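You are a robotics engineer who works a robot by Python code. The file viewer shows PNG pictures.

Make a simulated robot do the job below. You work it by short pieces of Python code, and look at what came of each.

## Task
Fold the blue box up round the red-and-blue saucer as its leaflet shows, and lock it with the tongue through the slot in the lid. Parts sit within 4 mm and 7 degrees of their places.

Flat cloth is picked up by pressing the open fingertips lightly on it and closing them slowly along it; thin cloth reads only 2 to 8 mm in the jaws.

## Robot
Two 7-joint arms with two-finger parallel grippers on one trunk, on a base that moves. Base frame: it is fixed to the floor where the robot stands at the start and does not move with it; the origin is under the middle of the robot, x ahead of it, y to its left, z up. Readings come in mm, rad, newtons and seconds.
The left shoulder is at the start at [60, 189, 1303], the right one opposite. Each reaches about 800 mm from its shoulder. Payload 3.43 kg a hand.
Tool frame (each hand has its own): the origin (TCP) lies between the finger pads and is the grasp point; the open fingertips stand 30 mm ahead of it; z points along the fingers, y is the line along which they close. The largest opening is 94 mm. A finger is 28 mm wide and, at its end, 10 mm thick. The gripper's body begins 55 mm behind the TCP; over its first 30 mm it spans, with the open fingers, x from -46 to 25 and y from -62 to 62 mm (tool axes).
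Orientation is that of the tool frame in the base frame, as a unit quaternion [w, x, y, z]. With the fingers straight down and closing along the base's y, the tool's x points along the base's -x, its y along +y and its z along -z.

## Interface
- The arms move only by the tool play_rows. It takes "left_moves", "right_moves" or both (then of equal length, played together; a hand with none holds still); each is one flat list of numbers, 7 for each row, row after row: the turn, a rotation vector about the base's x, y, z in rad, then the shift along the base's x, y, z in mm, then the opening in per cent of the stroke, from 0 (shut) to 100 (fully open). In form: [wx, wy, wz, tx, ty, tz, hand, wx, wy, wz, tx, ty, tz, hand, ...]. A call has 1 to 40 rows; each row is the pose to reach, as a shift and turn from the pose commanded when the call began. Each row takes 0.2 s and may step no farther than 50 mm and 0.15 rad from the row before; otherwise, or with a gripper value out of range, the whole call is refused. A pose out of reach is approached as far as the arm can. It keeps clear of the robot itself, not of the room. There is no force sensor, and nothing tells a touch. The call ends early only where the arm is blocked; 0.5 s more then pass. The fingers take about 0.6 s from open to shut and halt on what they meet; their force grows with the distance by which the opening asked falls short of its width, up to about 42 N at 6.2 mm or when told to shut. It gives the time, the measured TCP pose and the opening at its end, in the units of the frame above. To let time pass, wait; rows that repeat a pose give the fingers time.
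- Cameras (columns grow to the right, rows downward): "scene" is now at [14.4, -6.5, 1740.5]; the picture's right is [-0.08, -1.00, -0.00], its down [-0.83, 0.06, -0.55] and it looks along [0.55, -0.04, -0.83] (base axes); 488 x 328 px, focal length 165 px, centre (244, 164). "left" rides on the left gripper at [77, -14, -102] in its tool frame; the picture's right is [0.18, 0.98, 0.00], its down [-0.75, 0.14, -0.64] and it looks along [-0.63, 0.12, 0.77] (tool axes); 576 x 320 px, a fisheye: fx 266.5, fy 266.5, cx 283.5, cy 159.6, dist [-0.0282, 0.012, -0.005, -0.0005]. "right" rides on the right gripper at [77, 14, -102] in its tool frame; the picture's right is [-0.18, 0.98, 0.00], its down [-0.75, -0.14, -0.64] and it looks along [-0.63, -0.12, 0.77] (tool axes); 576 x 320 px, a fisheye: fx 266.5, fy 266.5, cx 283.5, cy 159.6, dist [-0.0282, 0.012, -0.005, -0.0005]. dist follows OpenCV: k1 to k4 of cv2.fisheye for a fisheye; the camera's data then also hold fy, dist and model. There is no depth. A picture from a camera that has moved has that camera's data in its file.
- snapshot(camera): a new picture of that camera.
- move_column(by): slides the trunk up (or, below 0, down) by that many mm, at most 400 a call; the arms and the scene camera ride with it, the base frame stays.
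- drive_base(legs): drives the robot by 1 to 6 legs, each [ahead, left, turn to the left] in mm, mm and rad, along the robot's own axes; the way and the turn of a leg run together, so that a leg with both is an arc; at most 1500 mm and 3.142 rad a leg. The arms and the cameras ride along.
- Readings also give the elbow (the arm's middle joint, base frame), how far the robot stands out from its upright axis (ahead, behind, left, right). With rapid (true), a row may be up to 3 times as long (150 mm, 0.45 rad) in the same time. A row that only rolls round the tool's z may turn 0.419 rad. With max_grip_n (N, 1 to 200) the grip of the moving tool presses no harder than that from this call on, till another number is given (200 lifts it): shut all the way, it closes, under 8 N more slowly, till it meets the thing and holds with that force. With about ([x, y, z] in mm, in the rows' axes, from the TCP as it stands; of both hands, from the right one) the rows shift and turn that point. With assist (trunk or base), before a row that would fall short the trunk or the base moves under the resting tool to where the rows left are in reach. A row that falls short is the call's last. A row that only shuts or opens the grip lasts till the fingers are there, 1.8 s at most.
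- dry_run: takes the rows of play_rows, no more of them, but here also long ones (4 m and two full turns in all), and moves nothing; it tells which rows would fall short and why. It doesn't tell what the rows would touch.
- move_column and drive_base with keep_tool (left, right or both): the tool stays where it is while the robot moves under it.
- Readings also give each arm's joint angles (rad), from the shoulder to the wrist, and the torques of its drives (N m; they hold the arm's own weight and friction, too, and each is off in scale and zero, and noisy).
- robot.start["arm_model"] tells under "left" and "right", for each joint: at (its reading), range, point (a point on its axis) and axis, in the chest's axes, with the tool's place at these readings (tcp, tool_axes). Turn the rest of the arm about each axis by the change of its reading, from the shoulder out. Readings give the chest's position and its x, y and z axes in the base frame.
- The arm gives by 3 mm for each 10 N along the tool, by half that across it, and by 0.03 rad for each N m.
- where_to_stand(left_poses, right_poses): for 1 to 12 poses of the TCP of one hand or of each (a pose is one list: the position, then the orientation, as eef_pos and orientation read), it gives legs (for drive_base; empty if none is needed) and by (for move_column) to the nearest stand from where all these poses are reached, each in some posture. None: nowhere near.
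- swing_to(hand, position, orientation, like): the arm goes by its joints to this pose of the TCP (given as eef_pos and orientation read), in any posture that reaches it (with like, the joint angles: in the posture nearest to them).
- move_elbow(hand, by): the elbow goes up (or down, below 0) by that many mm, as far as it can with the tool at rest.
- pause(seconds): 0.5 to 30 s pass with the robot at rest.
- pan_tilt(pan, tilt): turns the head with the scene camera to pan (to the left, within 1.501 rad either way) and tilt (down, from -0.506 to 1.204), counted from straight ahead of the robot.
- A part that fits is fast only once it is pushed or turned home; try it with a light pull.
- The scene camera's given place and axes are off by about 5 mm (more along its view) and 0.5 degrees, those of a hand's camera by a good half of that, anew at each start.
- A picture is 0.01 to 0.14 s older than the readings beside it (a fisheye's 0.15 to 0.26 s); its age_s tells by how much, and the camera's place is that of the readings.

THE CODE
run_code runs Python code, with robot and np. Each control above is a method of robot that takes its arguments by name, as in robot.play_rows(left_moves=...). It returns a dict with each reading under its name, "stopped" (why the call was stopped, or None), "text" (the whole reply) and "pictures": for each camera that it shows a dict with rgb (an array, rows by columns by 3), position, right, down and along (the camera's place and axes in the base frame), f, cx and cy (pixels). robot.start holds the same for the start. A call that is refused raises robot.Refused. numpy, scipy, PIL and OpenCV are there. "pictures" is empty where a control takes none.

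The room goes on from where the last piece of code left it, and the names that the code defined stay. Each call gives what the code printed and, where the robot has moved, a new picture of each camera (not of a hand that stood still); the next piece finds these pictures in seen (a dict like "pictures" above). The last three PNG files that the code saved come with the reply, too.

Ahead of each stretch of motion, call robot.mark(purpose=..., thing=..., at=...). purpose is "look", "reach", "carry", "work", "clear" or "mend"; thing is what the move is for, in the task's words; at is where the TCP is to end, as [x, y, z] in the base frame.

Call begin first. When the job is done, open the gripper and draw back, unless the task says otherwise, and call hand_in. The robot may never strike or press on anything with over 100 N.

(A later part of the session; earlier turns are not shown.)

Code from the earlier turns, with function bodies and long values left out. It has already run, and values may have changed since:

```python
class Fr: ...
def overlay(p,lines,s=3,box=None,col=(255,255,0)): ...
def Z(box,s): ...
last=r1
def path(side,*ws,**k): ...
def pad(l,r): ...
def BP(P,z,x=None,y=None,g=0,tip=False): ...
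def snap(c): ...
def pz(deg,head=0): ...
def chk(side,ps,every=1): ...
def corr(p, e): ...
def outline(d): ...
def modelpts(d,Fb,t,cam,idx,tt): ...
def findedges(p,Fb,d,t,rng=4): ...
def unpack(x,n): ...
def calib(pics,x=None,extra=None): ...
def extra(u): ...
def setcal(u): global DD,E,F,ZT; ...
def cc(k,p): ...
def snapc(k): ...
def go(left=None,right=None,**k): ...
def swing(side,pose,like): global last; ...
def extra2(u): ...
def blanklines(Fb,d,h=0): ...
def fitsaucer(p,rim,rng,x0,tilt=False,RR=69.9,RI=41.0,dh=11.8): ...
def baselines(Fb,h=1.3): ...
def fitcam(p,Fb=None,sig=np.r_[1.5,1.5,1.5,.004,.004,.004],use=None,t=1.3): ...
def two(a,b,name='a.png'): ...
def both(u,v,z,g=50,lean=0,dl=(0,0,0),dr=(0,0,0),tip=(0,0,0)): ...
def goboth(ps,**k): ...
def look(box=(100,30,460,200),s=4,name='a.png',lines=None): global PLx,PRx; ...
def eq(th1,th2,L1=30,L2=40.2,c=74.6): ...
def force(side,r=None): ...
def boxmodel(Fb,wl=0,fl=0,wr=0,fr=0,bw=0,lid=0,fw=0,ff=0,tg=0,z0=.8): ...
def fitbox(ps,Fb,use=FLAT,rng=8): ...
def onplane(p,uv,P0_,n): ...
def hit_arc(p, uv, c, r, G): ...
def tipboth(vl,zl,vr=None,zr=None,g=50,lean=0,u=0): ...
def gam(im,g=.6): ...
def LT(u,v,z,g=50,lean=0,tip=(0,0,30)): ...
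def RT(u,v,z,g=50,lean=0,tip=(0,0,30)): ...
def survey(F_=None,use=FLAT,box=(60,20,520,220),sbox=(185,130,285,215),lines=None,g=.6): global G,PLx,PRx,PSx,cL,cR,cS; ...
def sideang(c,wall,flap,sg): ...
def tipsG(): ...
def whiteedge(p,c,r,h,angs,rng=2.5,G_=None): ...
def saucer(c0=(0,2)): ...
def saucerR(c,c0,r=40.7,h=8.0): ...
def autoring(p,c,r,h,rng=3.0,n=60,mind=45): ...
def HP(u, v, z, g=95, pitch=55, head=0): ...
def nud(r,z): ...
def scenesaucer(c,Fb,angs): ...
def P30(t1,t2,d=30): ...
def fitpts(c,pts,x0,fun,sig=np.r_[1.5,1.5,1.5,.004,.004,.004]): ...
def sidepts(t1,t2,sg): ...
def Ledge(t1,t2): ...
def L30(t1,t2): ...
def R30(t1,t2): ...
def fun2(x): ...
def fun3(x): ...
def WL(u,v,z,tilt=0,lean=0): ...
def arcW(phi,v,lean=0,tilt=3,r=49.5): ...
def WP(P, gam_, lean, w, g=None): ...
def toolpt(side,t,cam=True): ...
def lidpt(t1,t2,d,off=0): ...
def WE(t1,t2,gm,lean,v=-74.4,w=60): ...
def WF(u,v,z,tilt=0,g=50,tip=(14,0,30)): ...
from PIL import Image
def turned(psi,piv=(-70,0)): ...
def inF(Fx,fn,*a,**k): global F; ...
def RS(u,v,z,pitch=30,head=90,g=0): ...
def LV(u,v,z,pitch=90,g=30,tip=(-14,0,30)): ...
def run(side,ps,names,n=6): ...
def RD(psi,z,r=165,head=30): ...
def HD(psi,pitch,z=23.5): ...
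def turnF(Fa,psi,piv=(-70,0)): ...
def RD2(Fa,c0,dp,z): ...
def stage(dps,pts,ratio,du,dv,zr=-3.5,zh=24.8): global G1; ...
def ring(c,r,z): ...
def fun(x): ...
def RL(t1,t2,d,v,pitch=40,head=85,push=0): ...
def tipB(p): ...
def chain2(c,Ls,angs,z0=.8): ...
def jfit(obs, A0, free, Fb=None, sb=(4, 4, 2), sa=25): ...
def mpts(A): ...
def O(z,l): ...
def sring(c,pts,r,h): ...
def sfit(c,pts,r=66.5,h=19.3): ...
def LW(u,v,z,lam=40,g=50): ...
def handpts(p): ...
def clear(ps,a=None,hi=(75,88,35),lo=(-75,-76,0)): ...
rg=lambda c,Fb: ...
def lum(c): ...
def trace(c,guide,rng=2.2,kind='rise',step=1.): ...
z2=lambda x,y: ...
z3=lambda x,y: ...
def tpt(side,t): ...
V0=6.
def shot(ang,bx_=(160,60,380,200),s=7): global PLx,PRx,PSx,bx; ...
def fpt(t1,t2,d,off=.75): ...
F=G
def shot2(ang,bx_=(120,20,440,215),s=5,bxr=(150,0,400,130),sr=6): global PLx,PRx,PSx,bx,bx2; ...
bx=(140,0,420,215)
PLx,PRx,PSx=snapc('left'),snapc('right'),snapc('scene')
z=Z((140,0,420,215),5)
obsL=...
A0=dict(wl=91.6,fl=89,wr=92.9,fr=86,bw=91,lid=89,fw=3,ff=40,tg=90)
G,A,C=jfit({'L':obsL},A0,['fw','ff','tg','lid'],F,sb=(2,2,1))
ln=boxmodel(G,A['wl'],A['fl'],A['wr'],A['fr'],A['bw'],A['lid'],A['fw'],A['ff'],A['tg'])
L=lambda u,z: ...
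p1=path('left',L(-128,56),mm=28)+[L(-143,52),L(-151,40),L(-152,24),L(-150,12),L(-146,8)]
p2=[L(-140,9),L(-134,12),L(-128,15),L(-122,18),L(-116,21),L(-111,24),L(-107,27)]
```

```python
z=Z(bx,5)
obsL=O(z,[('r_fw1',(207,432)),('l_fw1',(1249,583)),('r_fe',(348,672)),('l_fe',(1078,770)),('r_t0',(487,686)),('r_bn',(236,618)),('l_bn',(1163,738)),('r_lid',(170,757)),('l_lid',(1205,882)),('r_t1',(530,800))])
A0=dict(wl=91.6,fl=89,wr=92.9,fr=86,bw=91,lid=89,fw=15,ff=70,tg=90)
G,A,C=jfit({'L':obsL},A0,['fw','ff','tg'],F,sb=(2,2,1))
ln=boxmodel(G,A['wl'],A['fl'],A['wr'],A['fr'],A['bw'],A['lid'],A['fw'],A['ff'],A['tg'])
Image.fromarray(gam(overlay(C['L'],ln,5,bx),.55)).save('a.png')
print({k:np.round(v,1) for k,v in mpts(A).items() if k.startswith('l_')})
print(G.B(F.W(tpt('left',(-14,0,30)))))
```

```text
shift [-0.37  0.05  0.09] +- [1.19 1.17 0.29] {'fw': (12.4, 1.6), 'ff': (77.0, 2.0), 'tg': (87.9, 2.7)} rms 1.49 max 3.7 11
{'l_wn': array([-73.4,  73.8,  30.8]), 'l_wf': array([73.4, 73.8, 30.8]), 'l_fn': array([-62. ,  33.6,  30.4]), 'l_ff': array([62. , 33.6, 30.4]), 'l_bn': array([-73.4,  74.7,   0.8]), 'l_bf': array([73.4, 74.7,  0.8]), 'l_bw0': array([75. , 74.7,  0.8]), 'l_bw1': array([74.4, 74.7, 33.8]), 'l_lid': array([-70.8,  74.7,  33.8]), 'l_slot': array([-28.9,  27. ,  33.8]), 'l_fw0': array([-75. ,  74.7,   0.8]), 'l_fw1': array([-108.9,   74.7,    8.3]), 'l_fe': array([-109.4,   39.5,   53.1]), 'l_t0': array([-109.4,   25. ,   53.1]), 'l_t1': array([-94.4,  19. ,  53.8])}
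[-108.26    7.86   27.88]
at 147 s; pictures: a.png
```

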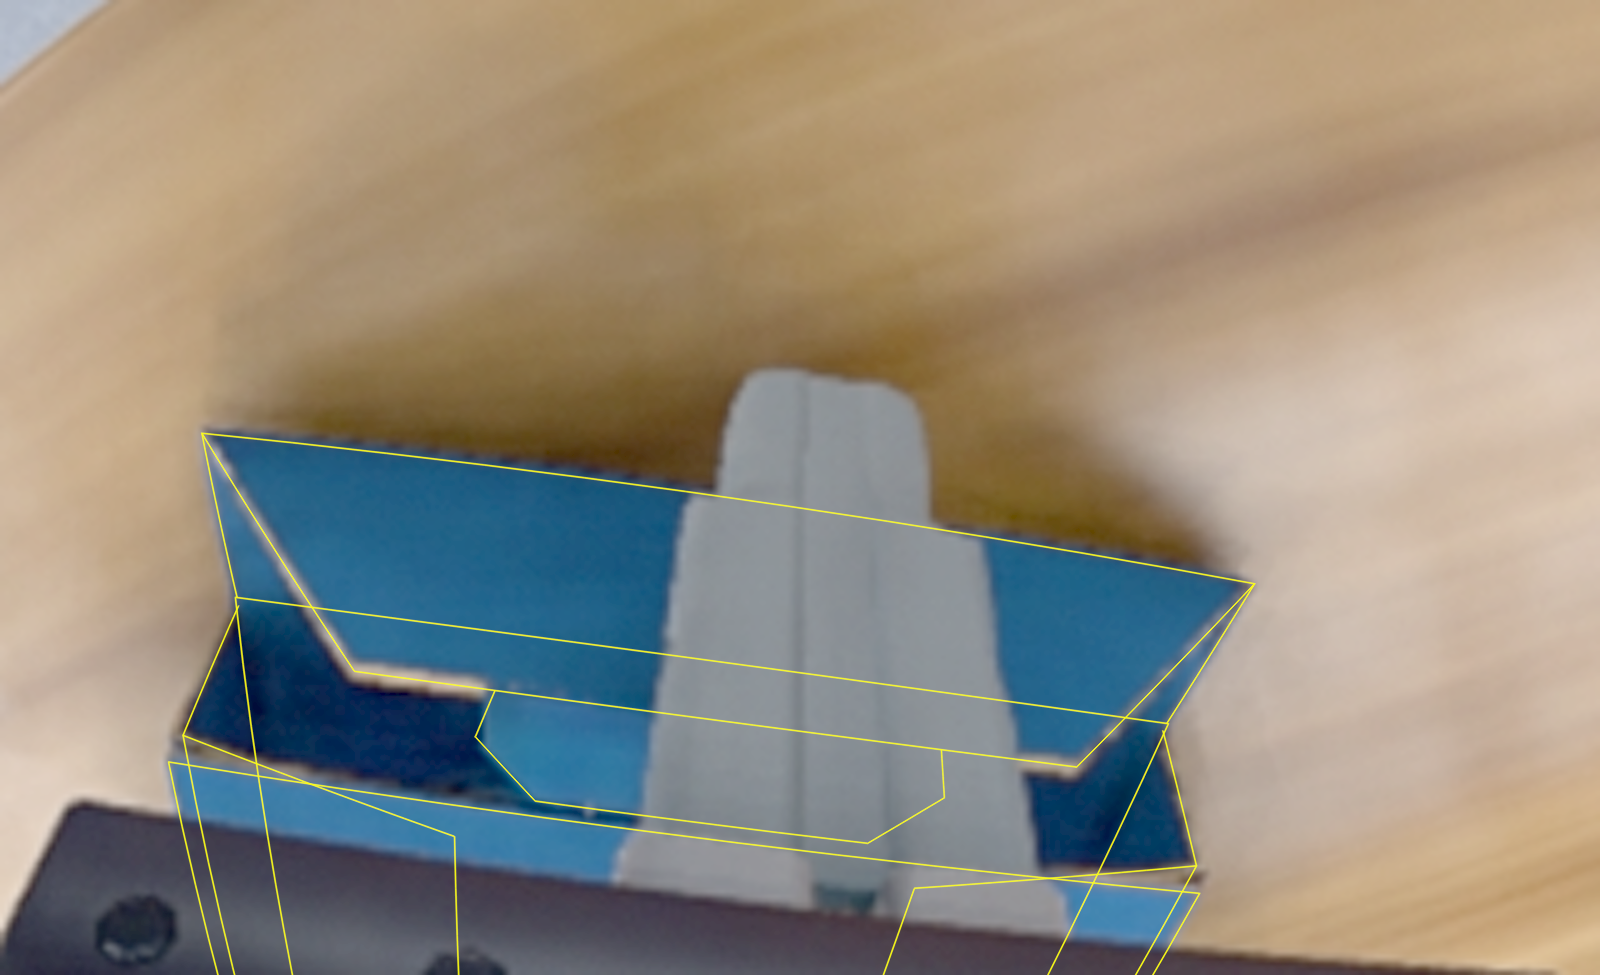

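```python
def Lf(t1,t2,d,du=1.2,dz=-.9):
    u,z=fpt(t1,t2,d);return L(u+du,z+dz)
ps=[Lf(t,76,19.5) for t in (18,24,30,36,42,48)]
print([np.round(fpt(t,76,19.5),1).tolist() for t in (12.4,18,24,30,36,42,48)])
robot.mark(purpose='work',thing='front wall and flap of the blue box',at=[float(x) for x in ps[-1][0]])
go(left=ps)
shot2((48,76,90),(120,20,440,215),5)
```

```text
[[-110.2, 27.7], [-107.4, 31.0], [-104.1, 34.2], [-100.4, 37.1], [-96.5, 39.6], [-92.3, 41.6], [-87.9, 43.2]]
left box [-101.53    7.68   72.72] err [-0.8   1.68  0.44] rot err deg [ 0.4  0.  -0.1] w 0.0 q [-0.4, 0.792, 0.237, 1.923, -0.038, 0.187, -0.138] tq [0.03, -11.58, -8.22, -1.7, -0.02, -0.41, -0.09]
face [-87.55   7.83  42.7 ]
at 148 s; pictures: scene, left, a.png, b.png, c.png
```

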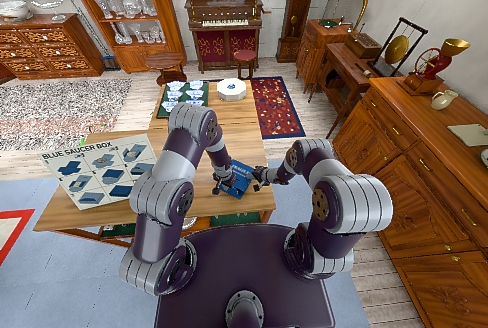

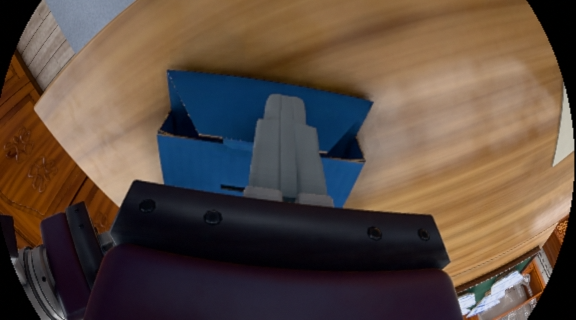

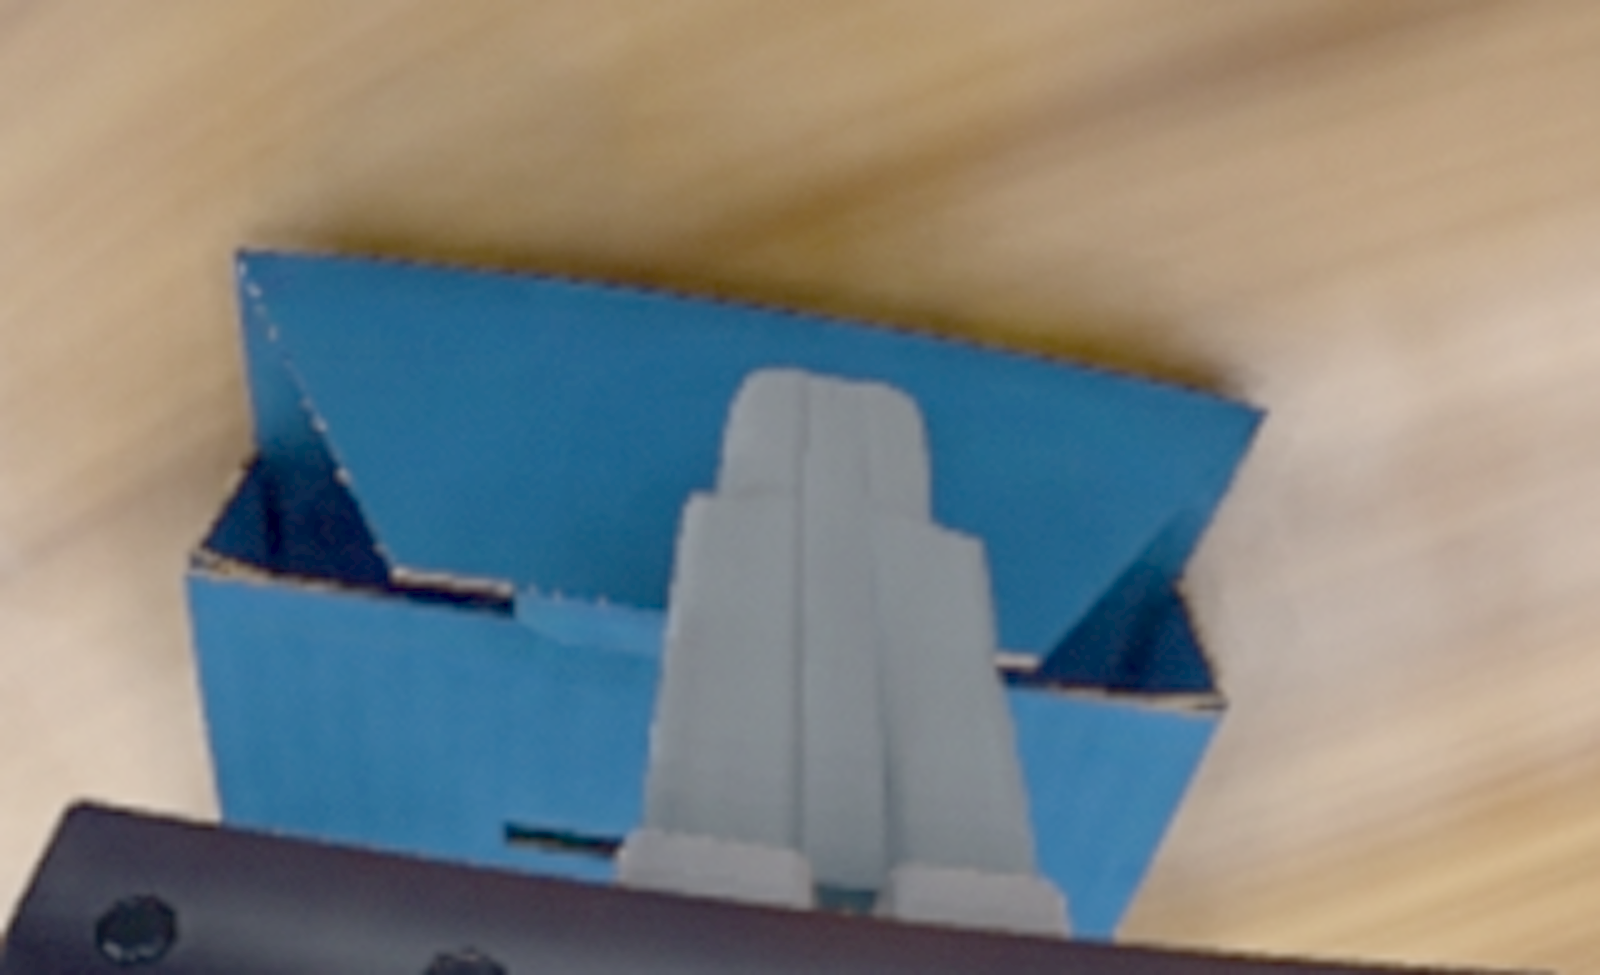

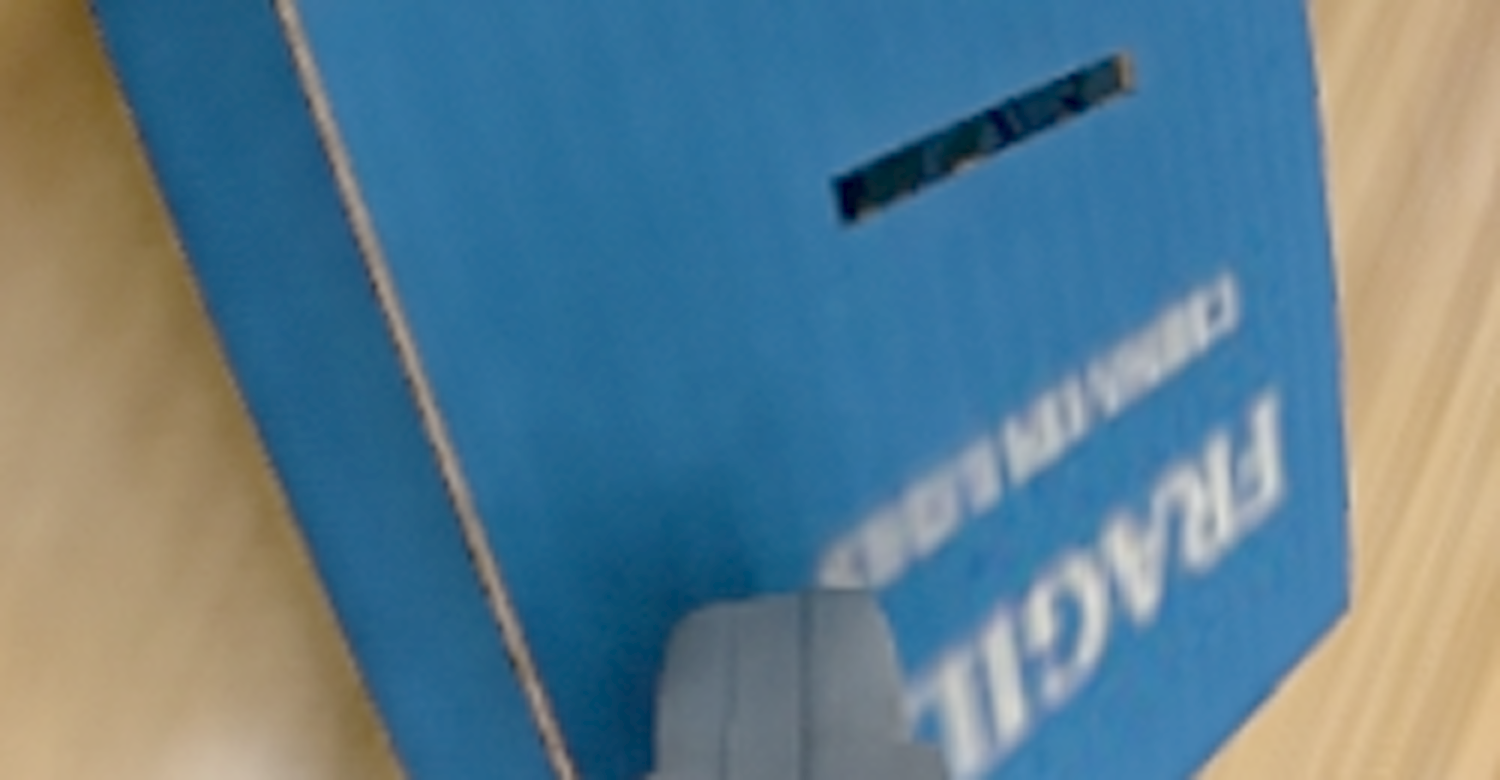

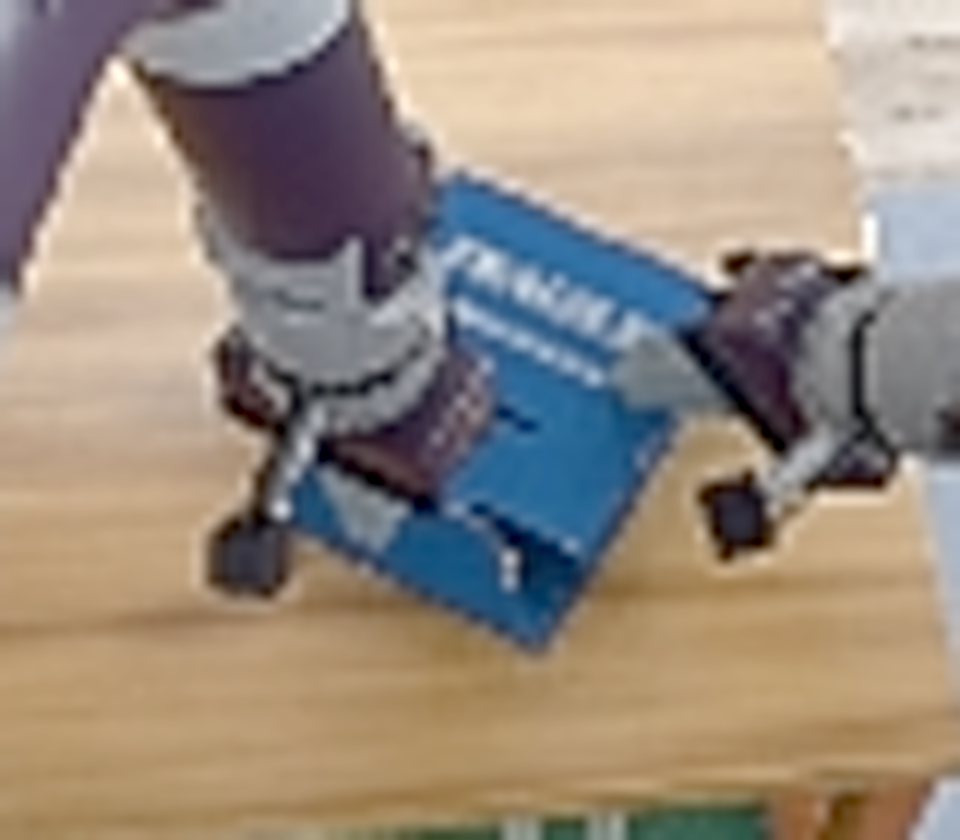

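```python
z=Z(bx,5)
obsL=O(z,[('r_fw1',(238,250)),('l_fw1',(1267,410)),('r_fe',(392,572)),('l_fe',(1040,660)),('r_t0',(514,590)),('r_bn',(255,457)),('l_bn',(1182,578)),('r_lid',(187,575)),('l_lid',(1228,712)),('r_t1',(562,642)),('r_slot',(503,832))])
A0=dict(wl=91.6,fl=89,wr=92.9,fr=86,bw=91,lid=89,fw=15,ff=100,tg=90)
G,A,C=jfit({'L':obsL},A0,['fw','ff','tg','lid','bw'],F,sb=(2,2,1))
ln=boxmodel(G,A['wl'],A['fl'],A['wr'],A['fr'],A['bw'],A['lid'],A['fw'],A['ff'],A['tg'])
Image.fromarray(gam(overlay(C['L'],ln,5,bx),.55)).save('a.png')
print({k:np.round(v,1) for k,v in mpts(A).items() if k.startswith('l_')})
print(G.B(F.W(tpt('left',(-14,0,30)))))
```

```text
shift [1.89 0.28 0.19] +- [1.56 1.16 0.28] {'fw': (10.1, 1.4), 'ff': (109.3, 2.2), 'tg': (89.3, 2.5), 'lid': (87.0, 2.1), 'bw': (93.6, 1.7)} rms 0.81 max 1.9 0
{'l_wn': array([-73.4,  73.8,  30.8]), 'l_wf': array([73.4, 73.8, 30.8]), 'l_fn': array([-62. ,  33.6,  30.4]), 'l_ff': array([62. , 33.6, 30.4]), 'l_bn': array([-73.4,  74.7,   0.8]), 'l_bf': array([73.4, 74.7,  0.8]), 'l_bw0': array([75. , 74.7,  0.8]), 'l_bw1': array([72.9, 74.7, 33.7]), 'l_lid': array([-72.2,  74.7,  32.4]), 'l_slot': array([-30.4,  27. ,  32.8]), 'l_fw0': array([-75. ,  74.7,   0.8]), 'l_fw1': array([-109.2,   74.7,    6.9]), 'l_fe': array([-87.2,  39.5,  45.9]), 'l_t0': array([-87.2,  25. ,  45.9]), 'l_t1': array([-74. ,  19. ,  38.7])}
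[-89.42   7.85  42.7 ]
at 148 s; pictures: a.png
```

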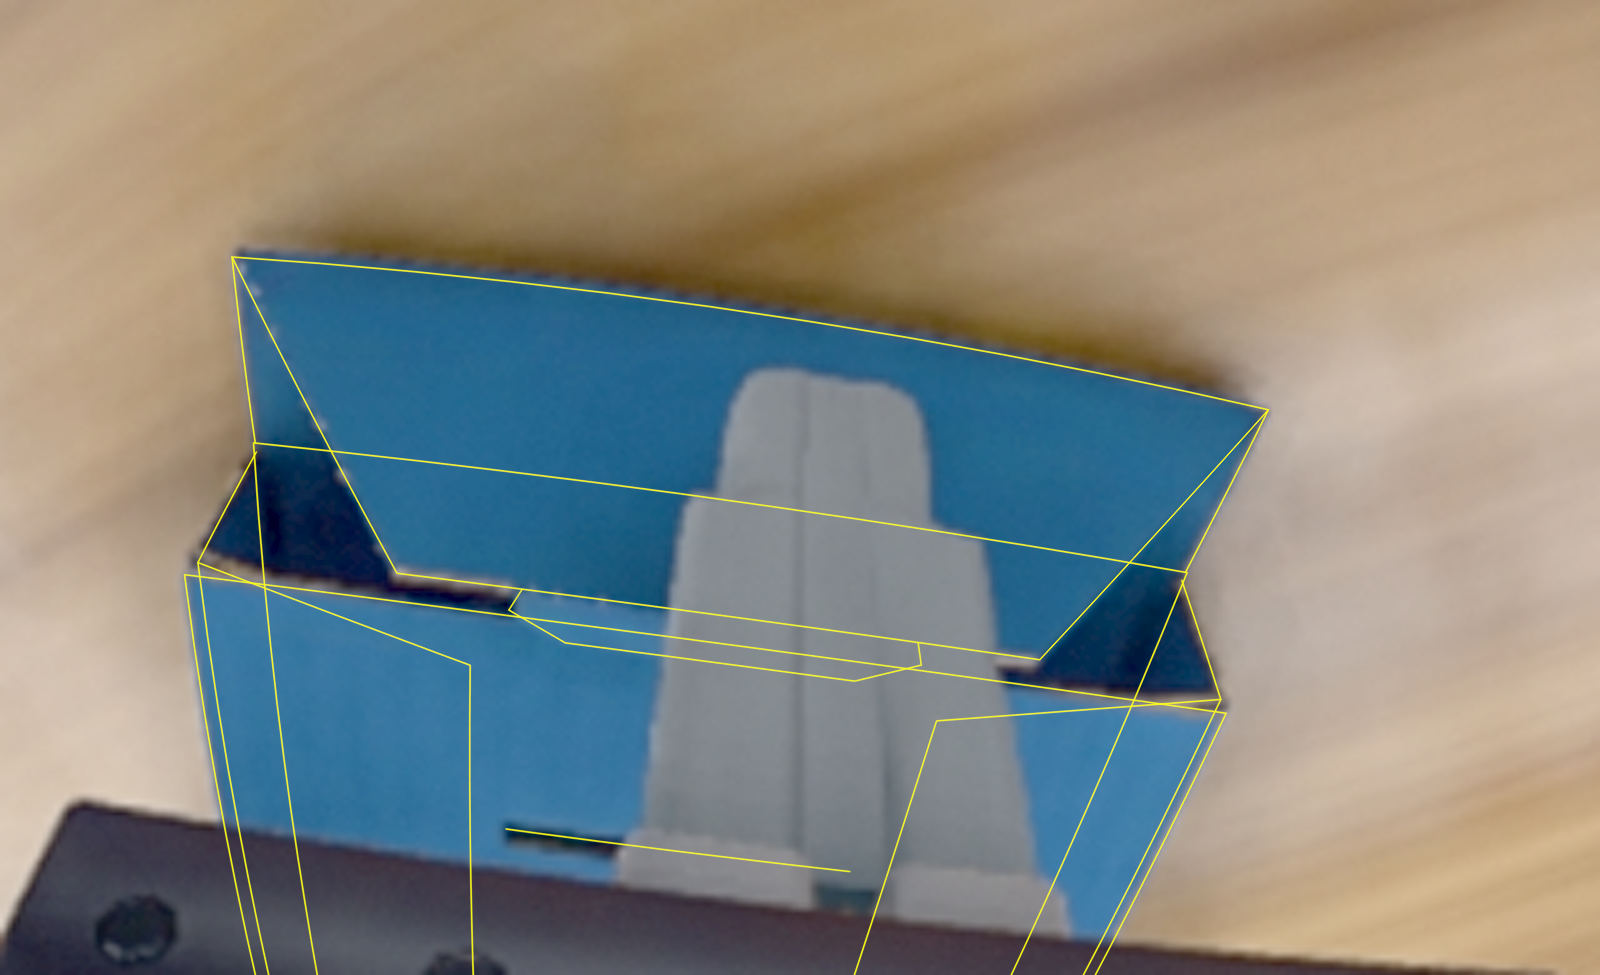

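```python
import linecache
ks=[k for k in linecache.cache if not k.endswith('.py') or 'piece' in k or 'cell' in k]
print(len(ks),ks[:3],ks[-3:])
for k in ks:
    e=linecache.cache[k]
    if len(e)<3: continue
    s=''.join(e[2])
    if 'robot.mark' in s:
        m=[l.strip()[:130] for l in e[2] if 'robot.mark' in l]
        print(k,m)
```

```text
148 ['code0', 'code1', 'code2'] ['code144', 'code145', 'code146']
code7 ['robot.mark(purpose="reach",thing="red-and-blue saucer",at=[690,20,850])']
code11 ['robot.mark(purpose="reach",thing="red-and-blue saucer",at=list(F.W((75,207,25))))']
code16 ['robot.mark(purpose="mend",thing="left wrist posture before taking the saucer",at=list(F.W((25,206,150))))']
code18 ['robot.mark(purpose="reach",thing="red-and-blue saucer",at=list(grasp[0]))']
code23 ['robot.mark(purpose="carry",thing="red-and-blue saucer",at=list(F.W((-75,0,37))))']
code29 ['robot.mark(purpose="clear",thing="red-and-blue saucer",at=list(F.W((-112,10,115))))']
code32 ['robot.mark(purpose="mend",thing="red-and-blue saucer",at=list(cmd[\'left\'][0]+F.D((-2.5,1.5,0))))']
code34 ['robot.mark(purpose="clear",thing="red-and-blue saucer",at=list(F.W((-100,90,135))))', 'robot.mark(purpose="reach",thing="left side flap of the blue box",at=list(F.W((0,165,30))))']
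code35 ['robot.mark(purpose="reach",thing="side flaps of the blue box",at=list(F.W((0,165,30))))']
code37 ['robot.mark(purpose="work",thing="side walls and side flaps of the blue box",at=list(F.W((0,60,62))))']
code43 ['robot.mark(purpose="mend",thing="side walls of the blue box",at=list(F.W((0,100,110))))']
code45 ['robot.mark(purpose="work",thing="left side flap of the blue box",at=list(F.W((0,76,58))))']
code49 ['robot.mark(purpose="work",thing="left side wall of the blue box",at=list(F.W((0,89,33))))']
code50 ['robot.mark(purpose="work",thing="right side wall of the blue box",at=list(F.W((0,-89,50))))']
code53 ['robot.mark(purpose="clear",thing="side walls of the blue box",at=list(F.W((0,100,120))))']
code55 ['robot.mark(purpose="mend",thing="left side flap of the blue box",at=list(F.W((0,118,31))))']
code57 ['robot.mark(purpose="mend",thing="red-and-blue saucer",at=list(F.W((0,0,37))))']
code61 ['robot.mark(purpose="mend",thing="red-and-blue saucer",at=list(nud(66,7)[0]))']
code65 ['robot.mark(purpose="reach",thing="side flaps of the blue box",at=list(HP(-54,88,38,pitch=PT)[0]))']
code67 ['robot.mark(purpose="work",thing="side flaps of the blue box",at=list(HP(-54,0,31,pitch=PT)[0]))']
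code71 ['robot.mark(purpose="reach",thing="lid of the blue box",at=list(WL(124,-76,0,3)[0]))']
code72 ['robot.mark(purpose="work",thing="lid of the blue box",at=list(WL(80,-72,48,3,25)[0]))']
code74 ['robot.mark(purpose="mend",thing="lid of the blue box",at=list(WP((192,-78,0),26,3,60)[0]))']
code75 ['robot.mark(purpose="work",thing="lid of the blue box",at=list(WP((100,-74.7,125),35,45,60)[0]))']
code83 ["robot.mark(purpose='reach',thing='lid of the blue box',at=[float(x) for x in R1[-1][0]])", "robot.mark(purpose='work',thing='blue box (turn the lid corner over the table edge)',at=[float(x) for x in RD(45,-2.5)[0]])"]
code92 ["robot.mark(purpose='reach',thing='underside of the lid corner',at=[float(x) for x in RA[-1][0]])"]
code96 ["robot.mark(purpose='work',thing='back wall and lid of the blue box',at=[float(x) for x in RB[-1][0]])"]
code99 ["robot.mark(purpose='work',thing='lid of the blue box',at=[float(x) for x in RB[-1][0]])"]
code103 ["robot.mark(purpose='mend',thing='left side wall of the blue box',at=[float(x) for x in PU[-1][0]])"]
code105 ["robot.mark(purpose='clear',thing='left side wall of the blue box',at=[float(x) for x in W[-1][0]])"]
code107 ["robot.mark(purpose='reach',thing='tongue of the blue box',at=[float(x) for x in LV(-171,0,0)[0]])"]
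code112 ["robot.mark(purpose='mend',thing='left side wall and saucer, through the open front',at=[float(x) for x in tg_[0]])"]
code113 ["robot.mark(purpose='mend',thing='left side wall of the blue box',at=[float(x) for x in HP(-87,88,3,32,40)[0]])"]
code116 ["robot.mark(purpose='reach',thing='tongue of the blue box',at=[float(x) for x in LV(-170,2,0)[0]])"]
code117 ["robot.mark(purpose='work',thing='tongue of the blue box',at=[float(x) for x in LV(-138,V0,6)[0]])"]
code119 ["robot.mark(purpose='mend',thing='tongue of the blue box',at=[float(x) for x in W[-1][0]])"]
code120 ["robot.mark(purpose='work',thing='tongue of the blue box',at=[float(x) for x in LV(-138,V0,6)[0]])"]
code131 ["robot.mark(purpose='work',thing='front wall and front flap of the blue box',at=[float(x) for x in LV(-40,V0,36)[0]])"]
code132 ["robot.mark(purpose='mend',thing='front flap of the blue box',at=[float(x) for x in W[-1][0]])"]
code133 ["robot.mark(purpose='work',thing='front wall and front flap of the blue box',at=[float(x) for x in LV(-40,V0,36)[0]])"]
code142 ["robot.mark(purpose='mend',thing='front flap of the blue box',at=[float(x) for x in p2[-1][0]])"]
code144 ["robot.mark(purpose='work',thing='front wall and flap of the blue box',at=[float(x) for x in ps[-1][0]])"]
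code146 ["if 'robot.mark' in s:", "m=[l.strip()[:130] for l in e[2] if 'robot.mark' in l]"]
at 148 s; pictures: none, as the robot has not moved
```

```python
Lv=lambda u,v,z:LV(u,v,z,90,g=0)
ps=[Lv(-97,4,36),Lv(-107,0,27),Lv(-114,-5,16),Lv(-116,-10,6),Lv(-114.5,-12,1),Lv(-112,-6,-.3),Lv(-110.5,0,-.5),Lv(-109.8,5,-.5)]
robot.mark(purpose='mend',thing='front wall of the blue box',at=[float(x) for x in ps[-1][0]])
go(left=ps)
shot2((6,84,90),(120,20,440,215),5)
```

```text
left box [-126.21    4.39   30.42] err [-2.41 -0.61  0.92] rot err deg [ 0.3 -0.  -0.1] w 0.0 q [-0.391, 0.859, 0.328, 1.913, -0.119, 0.04, -0.068] tq [1.91, -11.5, -7.5, -1.5, -0.1, -0.34, 0.0]
face [-112.21    4.5     0.42]
at 150 s; pictures: scene, left, a.png, b.png, c.png
```

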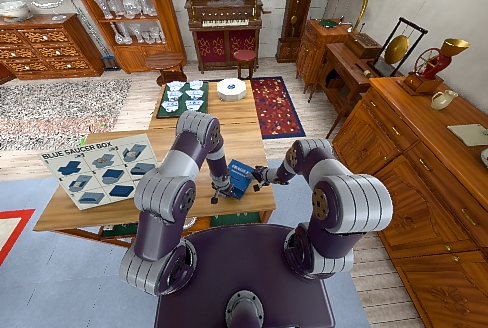

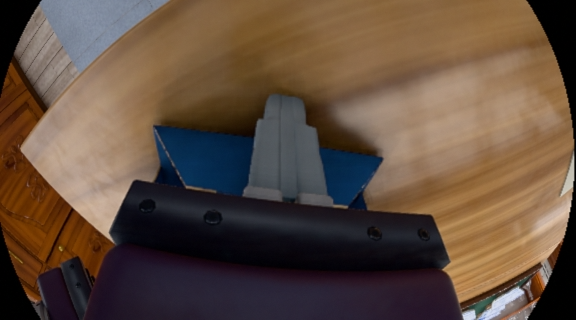

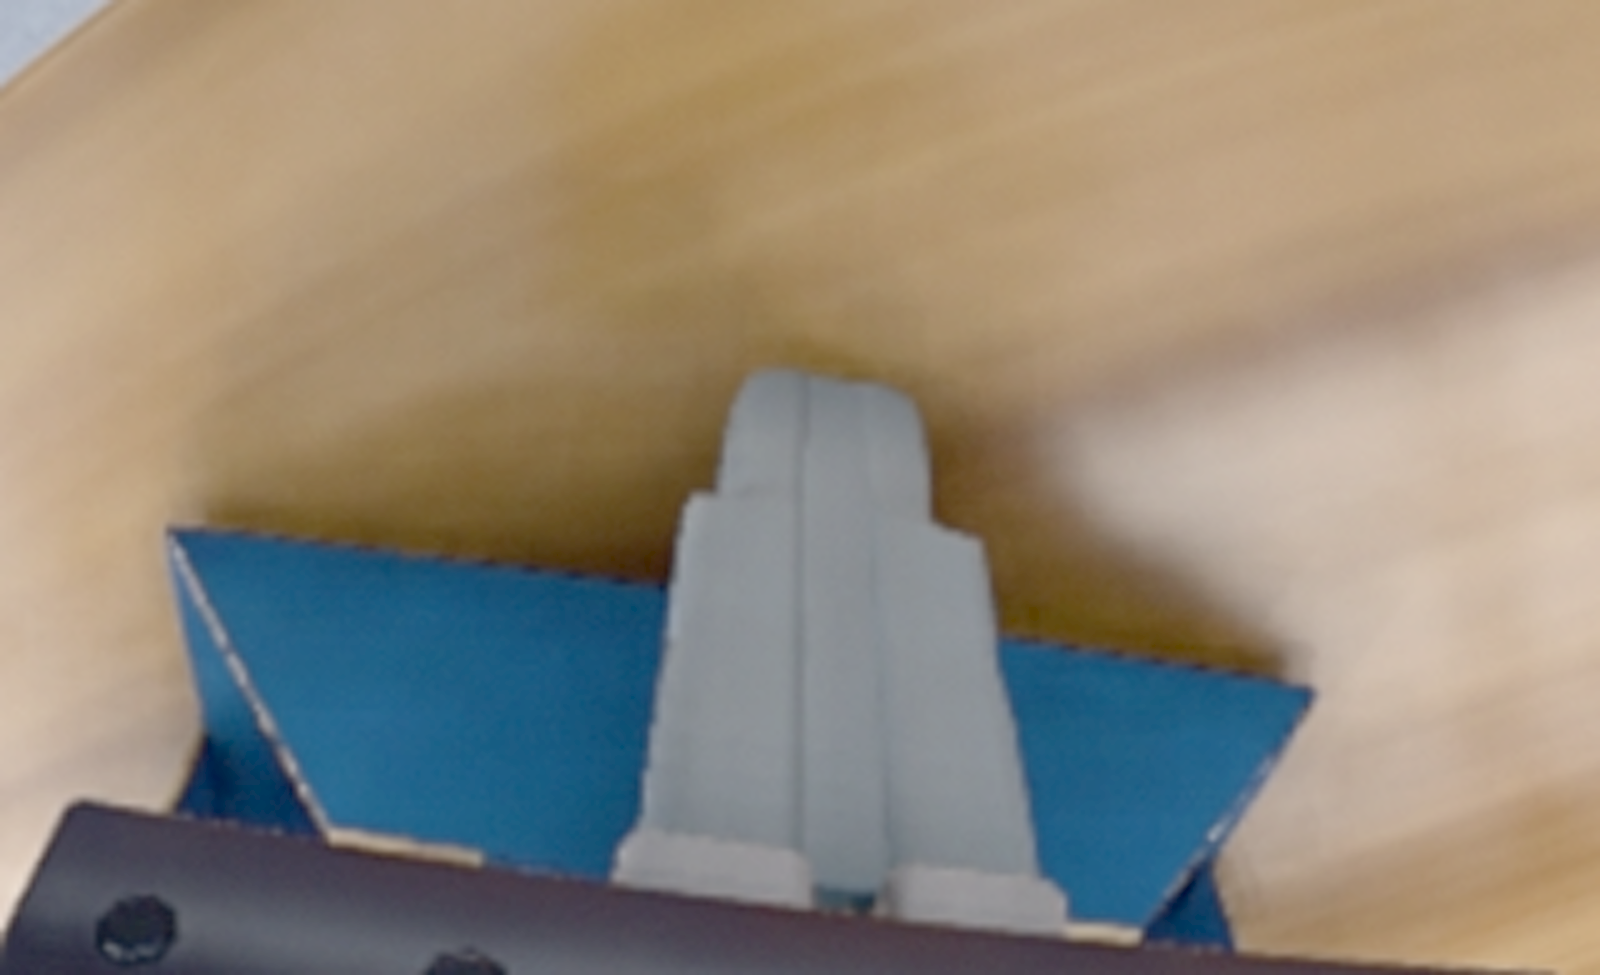

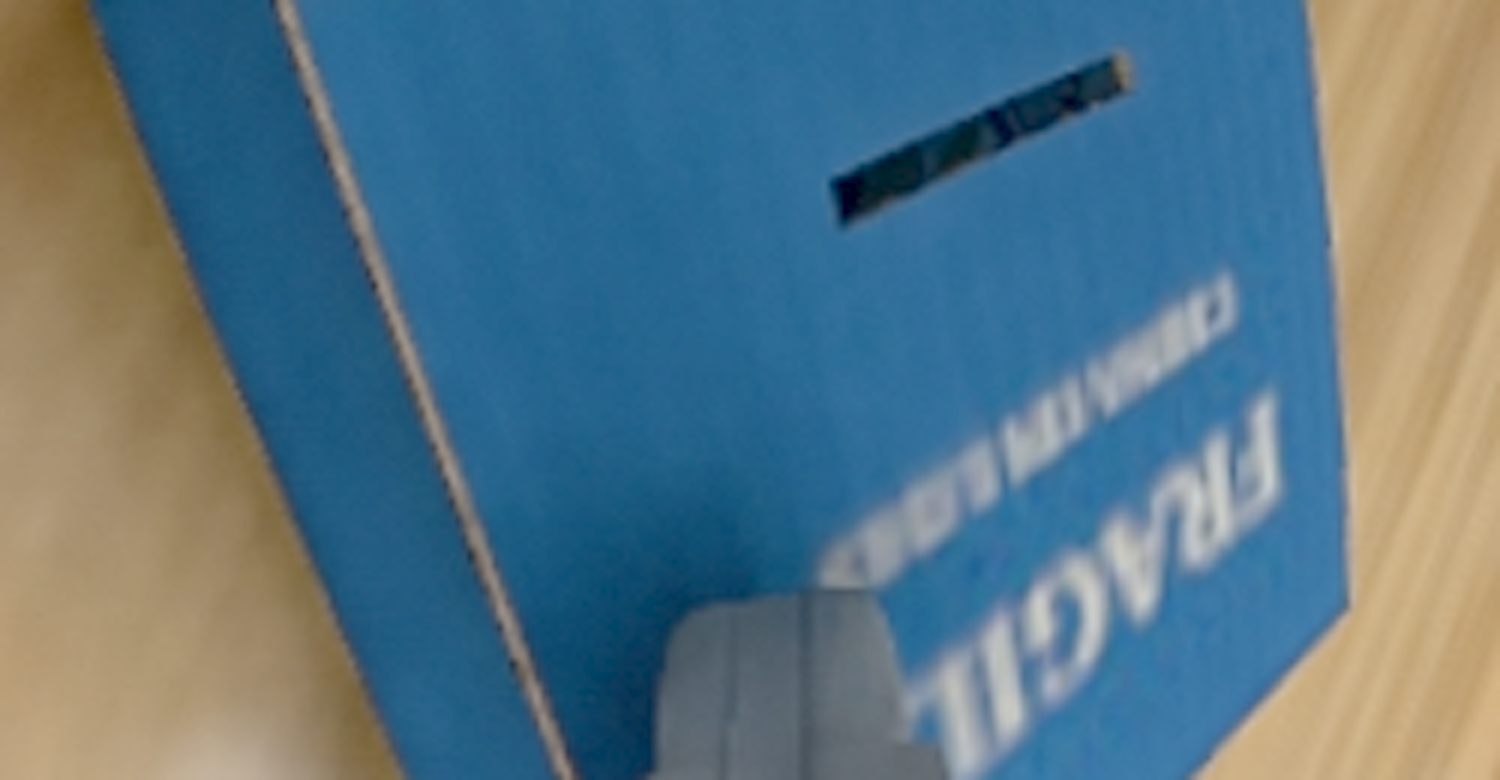

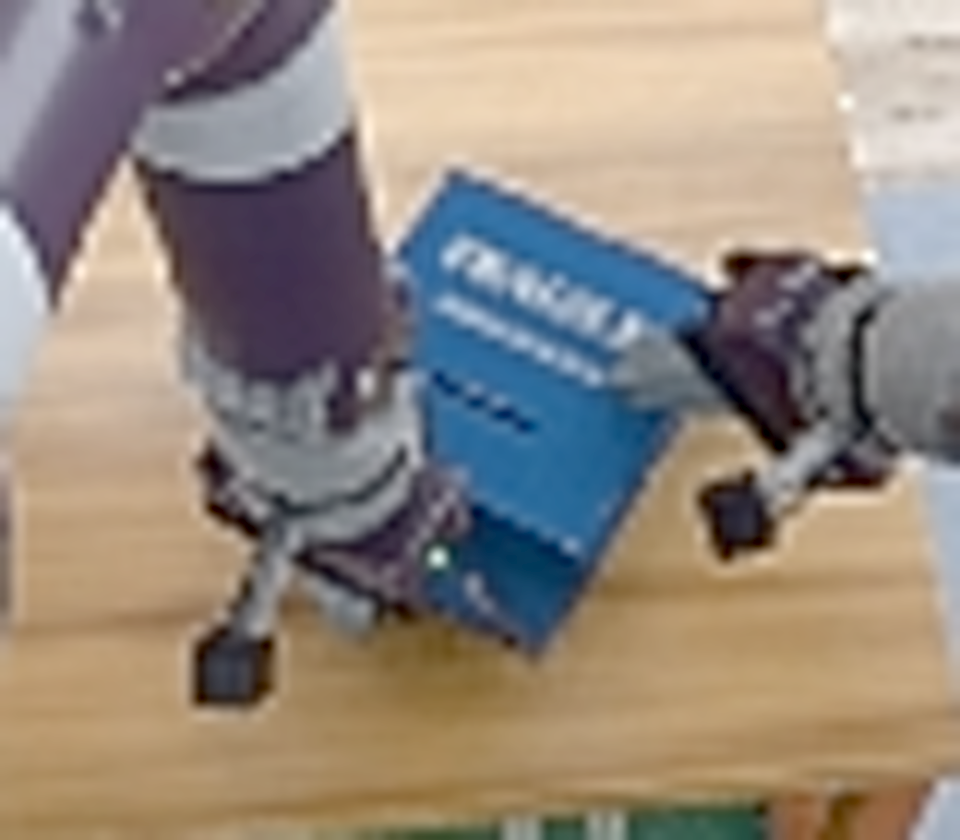

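```python
z=Z(bx,5)
obsL=O(z,[('r_fw1',(168,527)),('l_fw1',(1317,691)),('r_fe',(328,836)),('l_fe',(1141,938)),('r_t0',(484,860)),('r_bn',(205,738)),('l_bn',(1215,866))])
A0=dict(wl=91.6,fl=89,wr=92.9,fr=86,bw=93,lid=87.5,fw=6,ff=82,tg=90)
G,A,C=jfit({'L':obsL},A0,['fw','ff'],F,sb=(2,2,1))
ln=boxmodel(G,A['wl'],A['fl'],A['wr'],A['fr'],A['bw'],A['lid'],A['fw'],A['ff'],A['tg'])
Image.fromarray(gam(overlay(C['L'],ln,5,bx),.55)).save('a.png')
print({k:np.round(v,1) for k,v in mpts(A).items() if k in('l_fw1','l_fe','l_t1')})
cL=C['L'];print(toolpt('left',(-14,0,30)),toolpt('left',(-14,0,-18)))
print(last['right_eef_pos'])
```

```text
shift [-2.46  1.11 -0.19] +- [1.36 1.31 0.31] {'fw': (2.8, 1.2), 'ff': (87.2, 1.8)} rms 0.86 max 2.3 4
{'l_fw1': array([-109.7,   74.7,    2.5]), 'l_fe': array([-109.6,   39.5,   47.3]), 'l_t1': array([-94.6,  19. ,  47.3])}
(array([-109.76,    3.02,    0.42]), array([-109.12,    2.52,    0.1 ])) (array([-109.76,    2.8 ,   48.42]), array([-109.13,    2.34,   48.1 ]))
[465.3, -220.9, 878.7]
at 150 s; pictures: a.png
```

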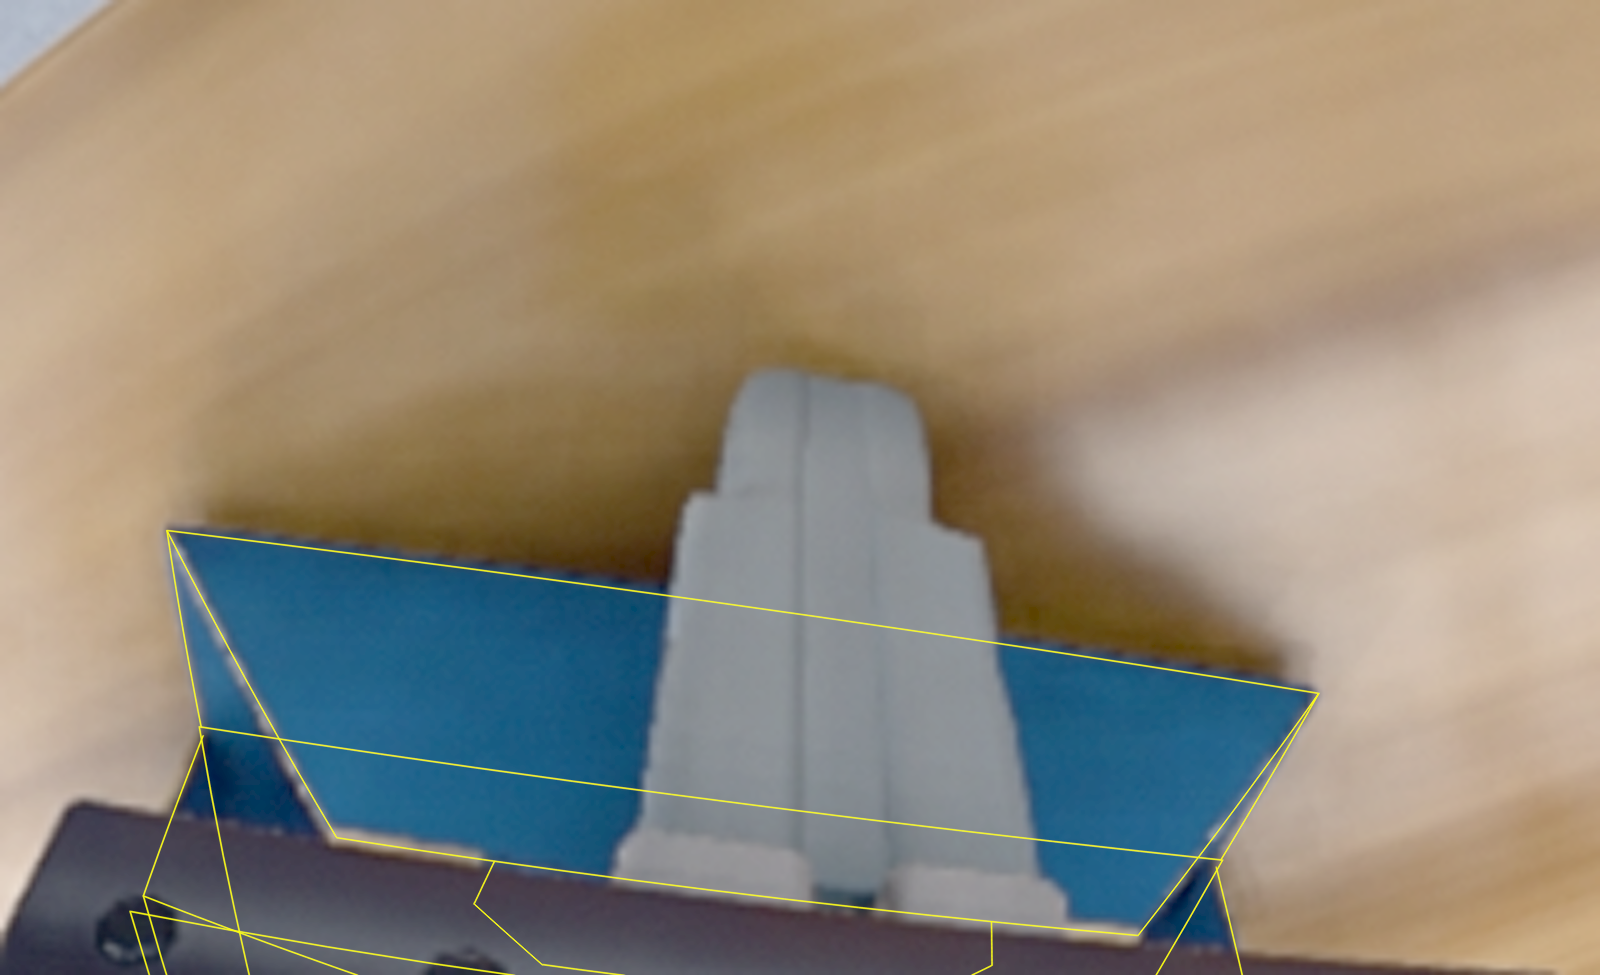

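```python
c3,s3=np.cos(np.radians(3)),np.sin(np.radians(3))
def Lw(t,ex=0,dz=0,v=5): 
    a=np.radians(t);return Lv(-109.8+34.7*(c3-np.cos(a))+ex,v,-.5+34.7*(np.sin(a)-s3)+dz)
ps=[Lw(5,.3),Lw(8,.4),Lw(12,.4),Lw(17,.4),Lw(23,.4,-.3),Lw(30,.3,-1),Lw(37,0,-2),Lw(45,0,-3.5)]
robot.mark(purpose='work',thing='front wall of the blue box',at=[float(x) for x in ps[-1][0]])
go(left=ps)
shot2((45,55,90),(120,20,440,215),5)
```

```text
left box [-117.78    6.05   50.32] err [-4.1   1.05  1.59] rot err deg [0.5 0.6 0. ] w 0.0 q [-0.394, 0.822, 0.293, 1.916, -0.068, 0.119, -0.112] tq [-0.25, -13.3, -10.36, -4.58, -0.07, -2.01, -0.04]
face [-104.1     6.31   20.17]
at 152 s; pictures: scene, left, a.png, b.png, c.png
```

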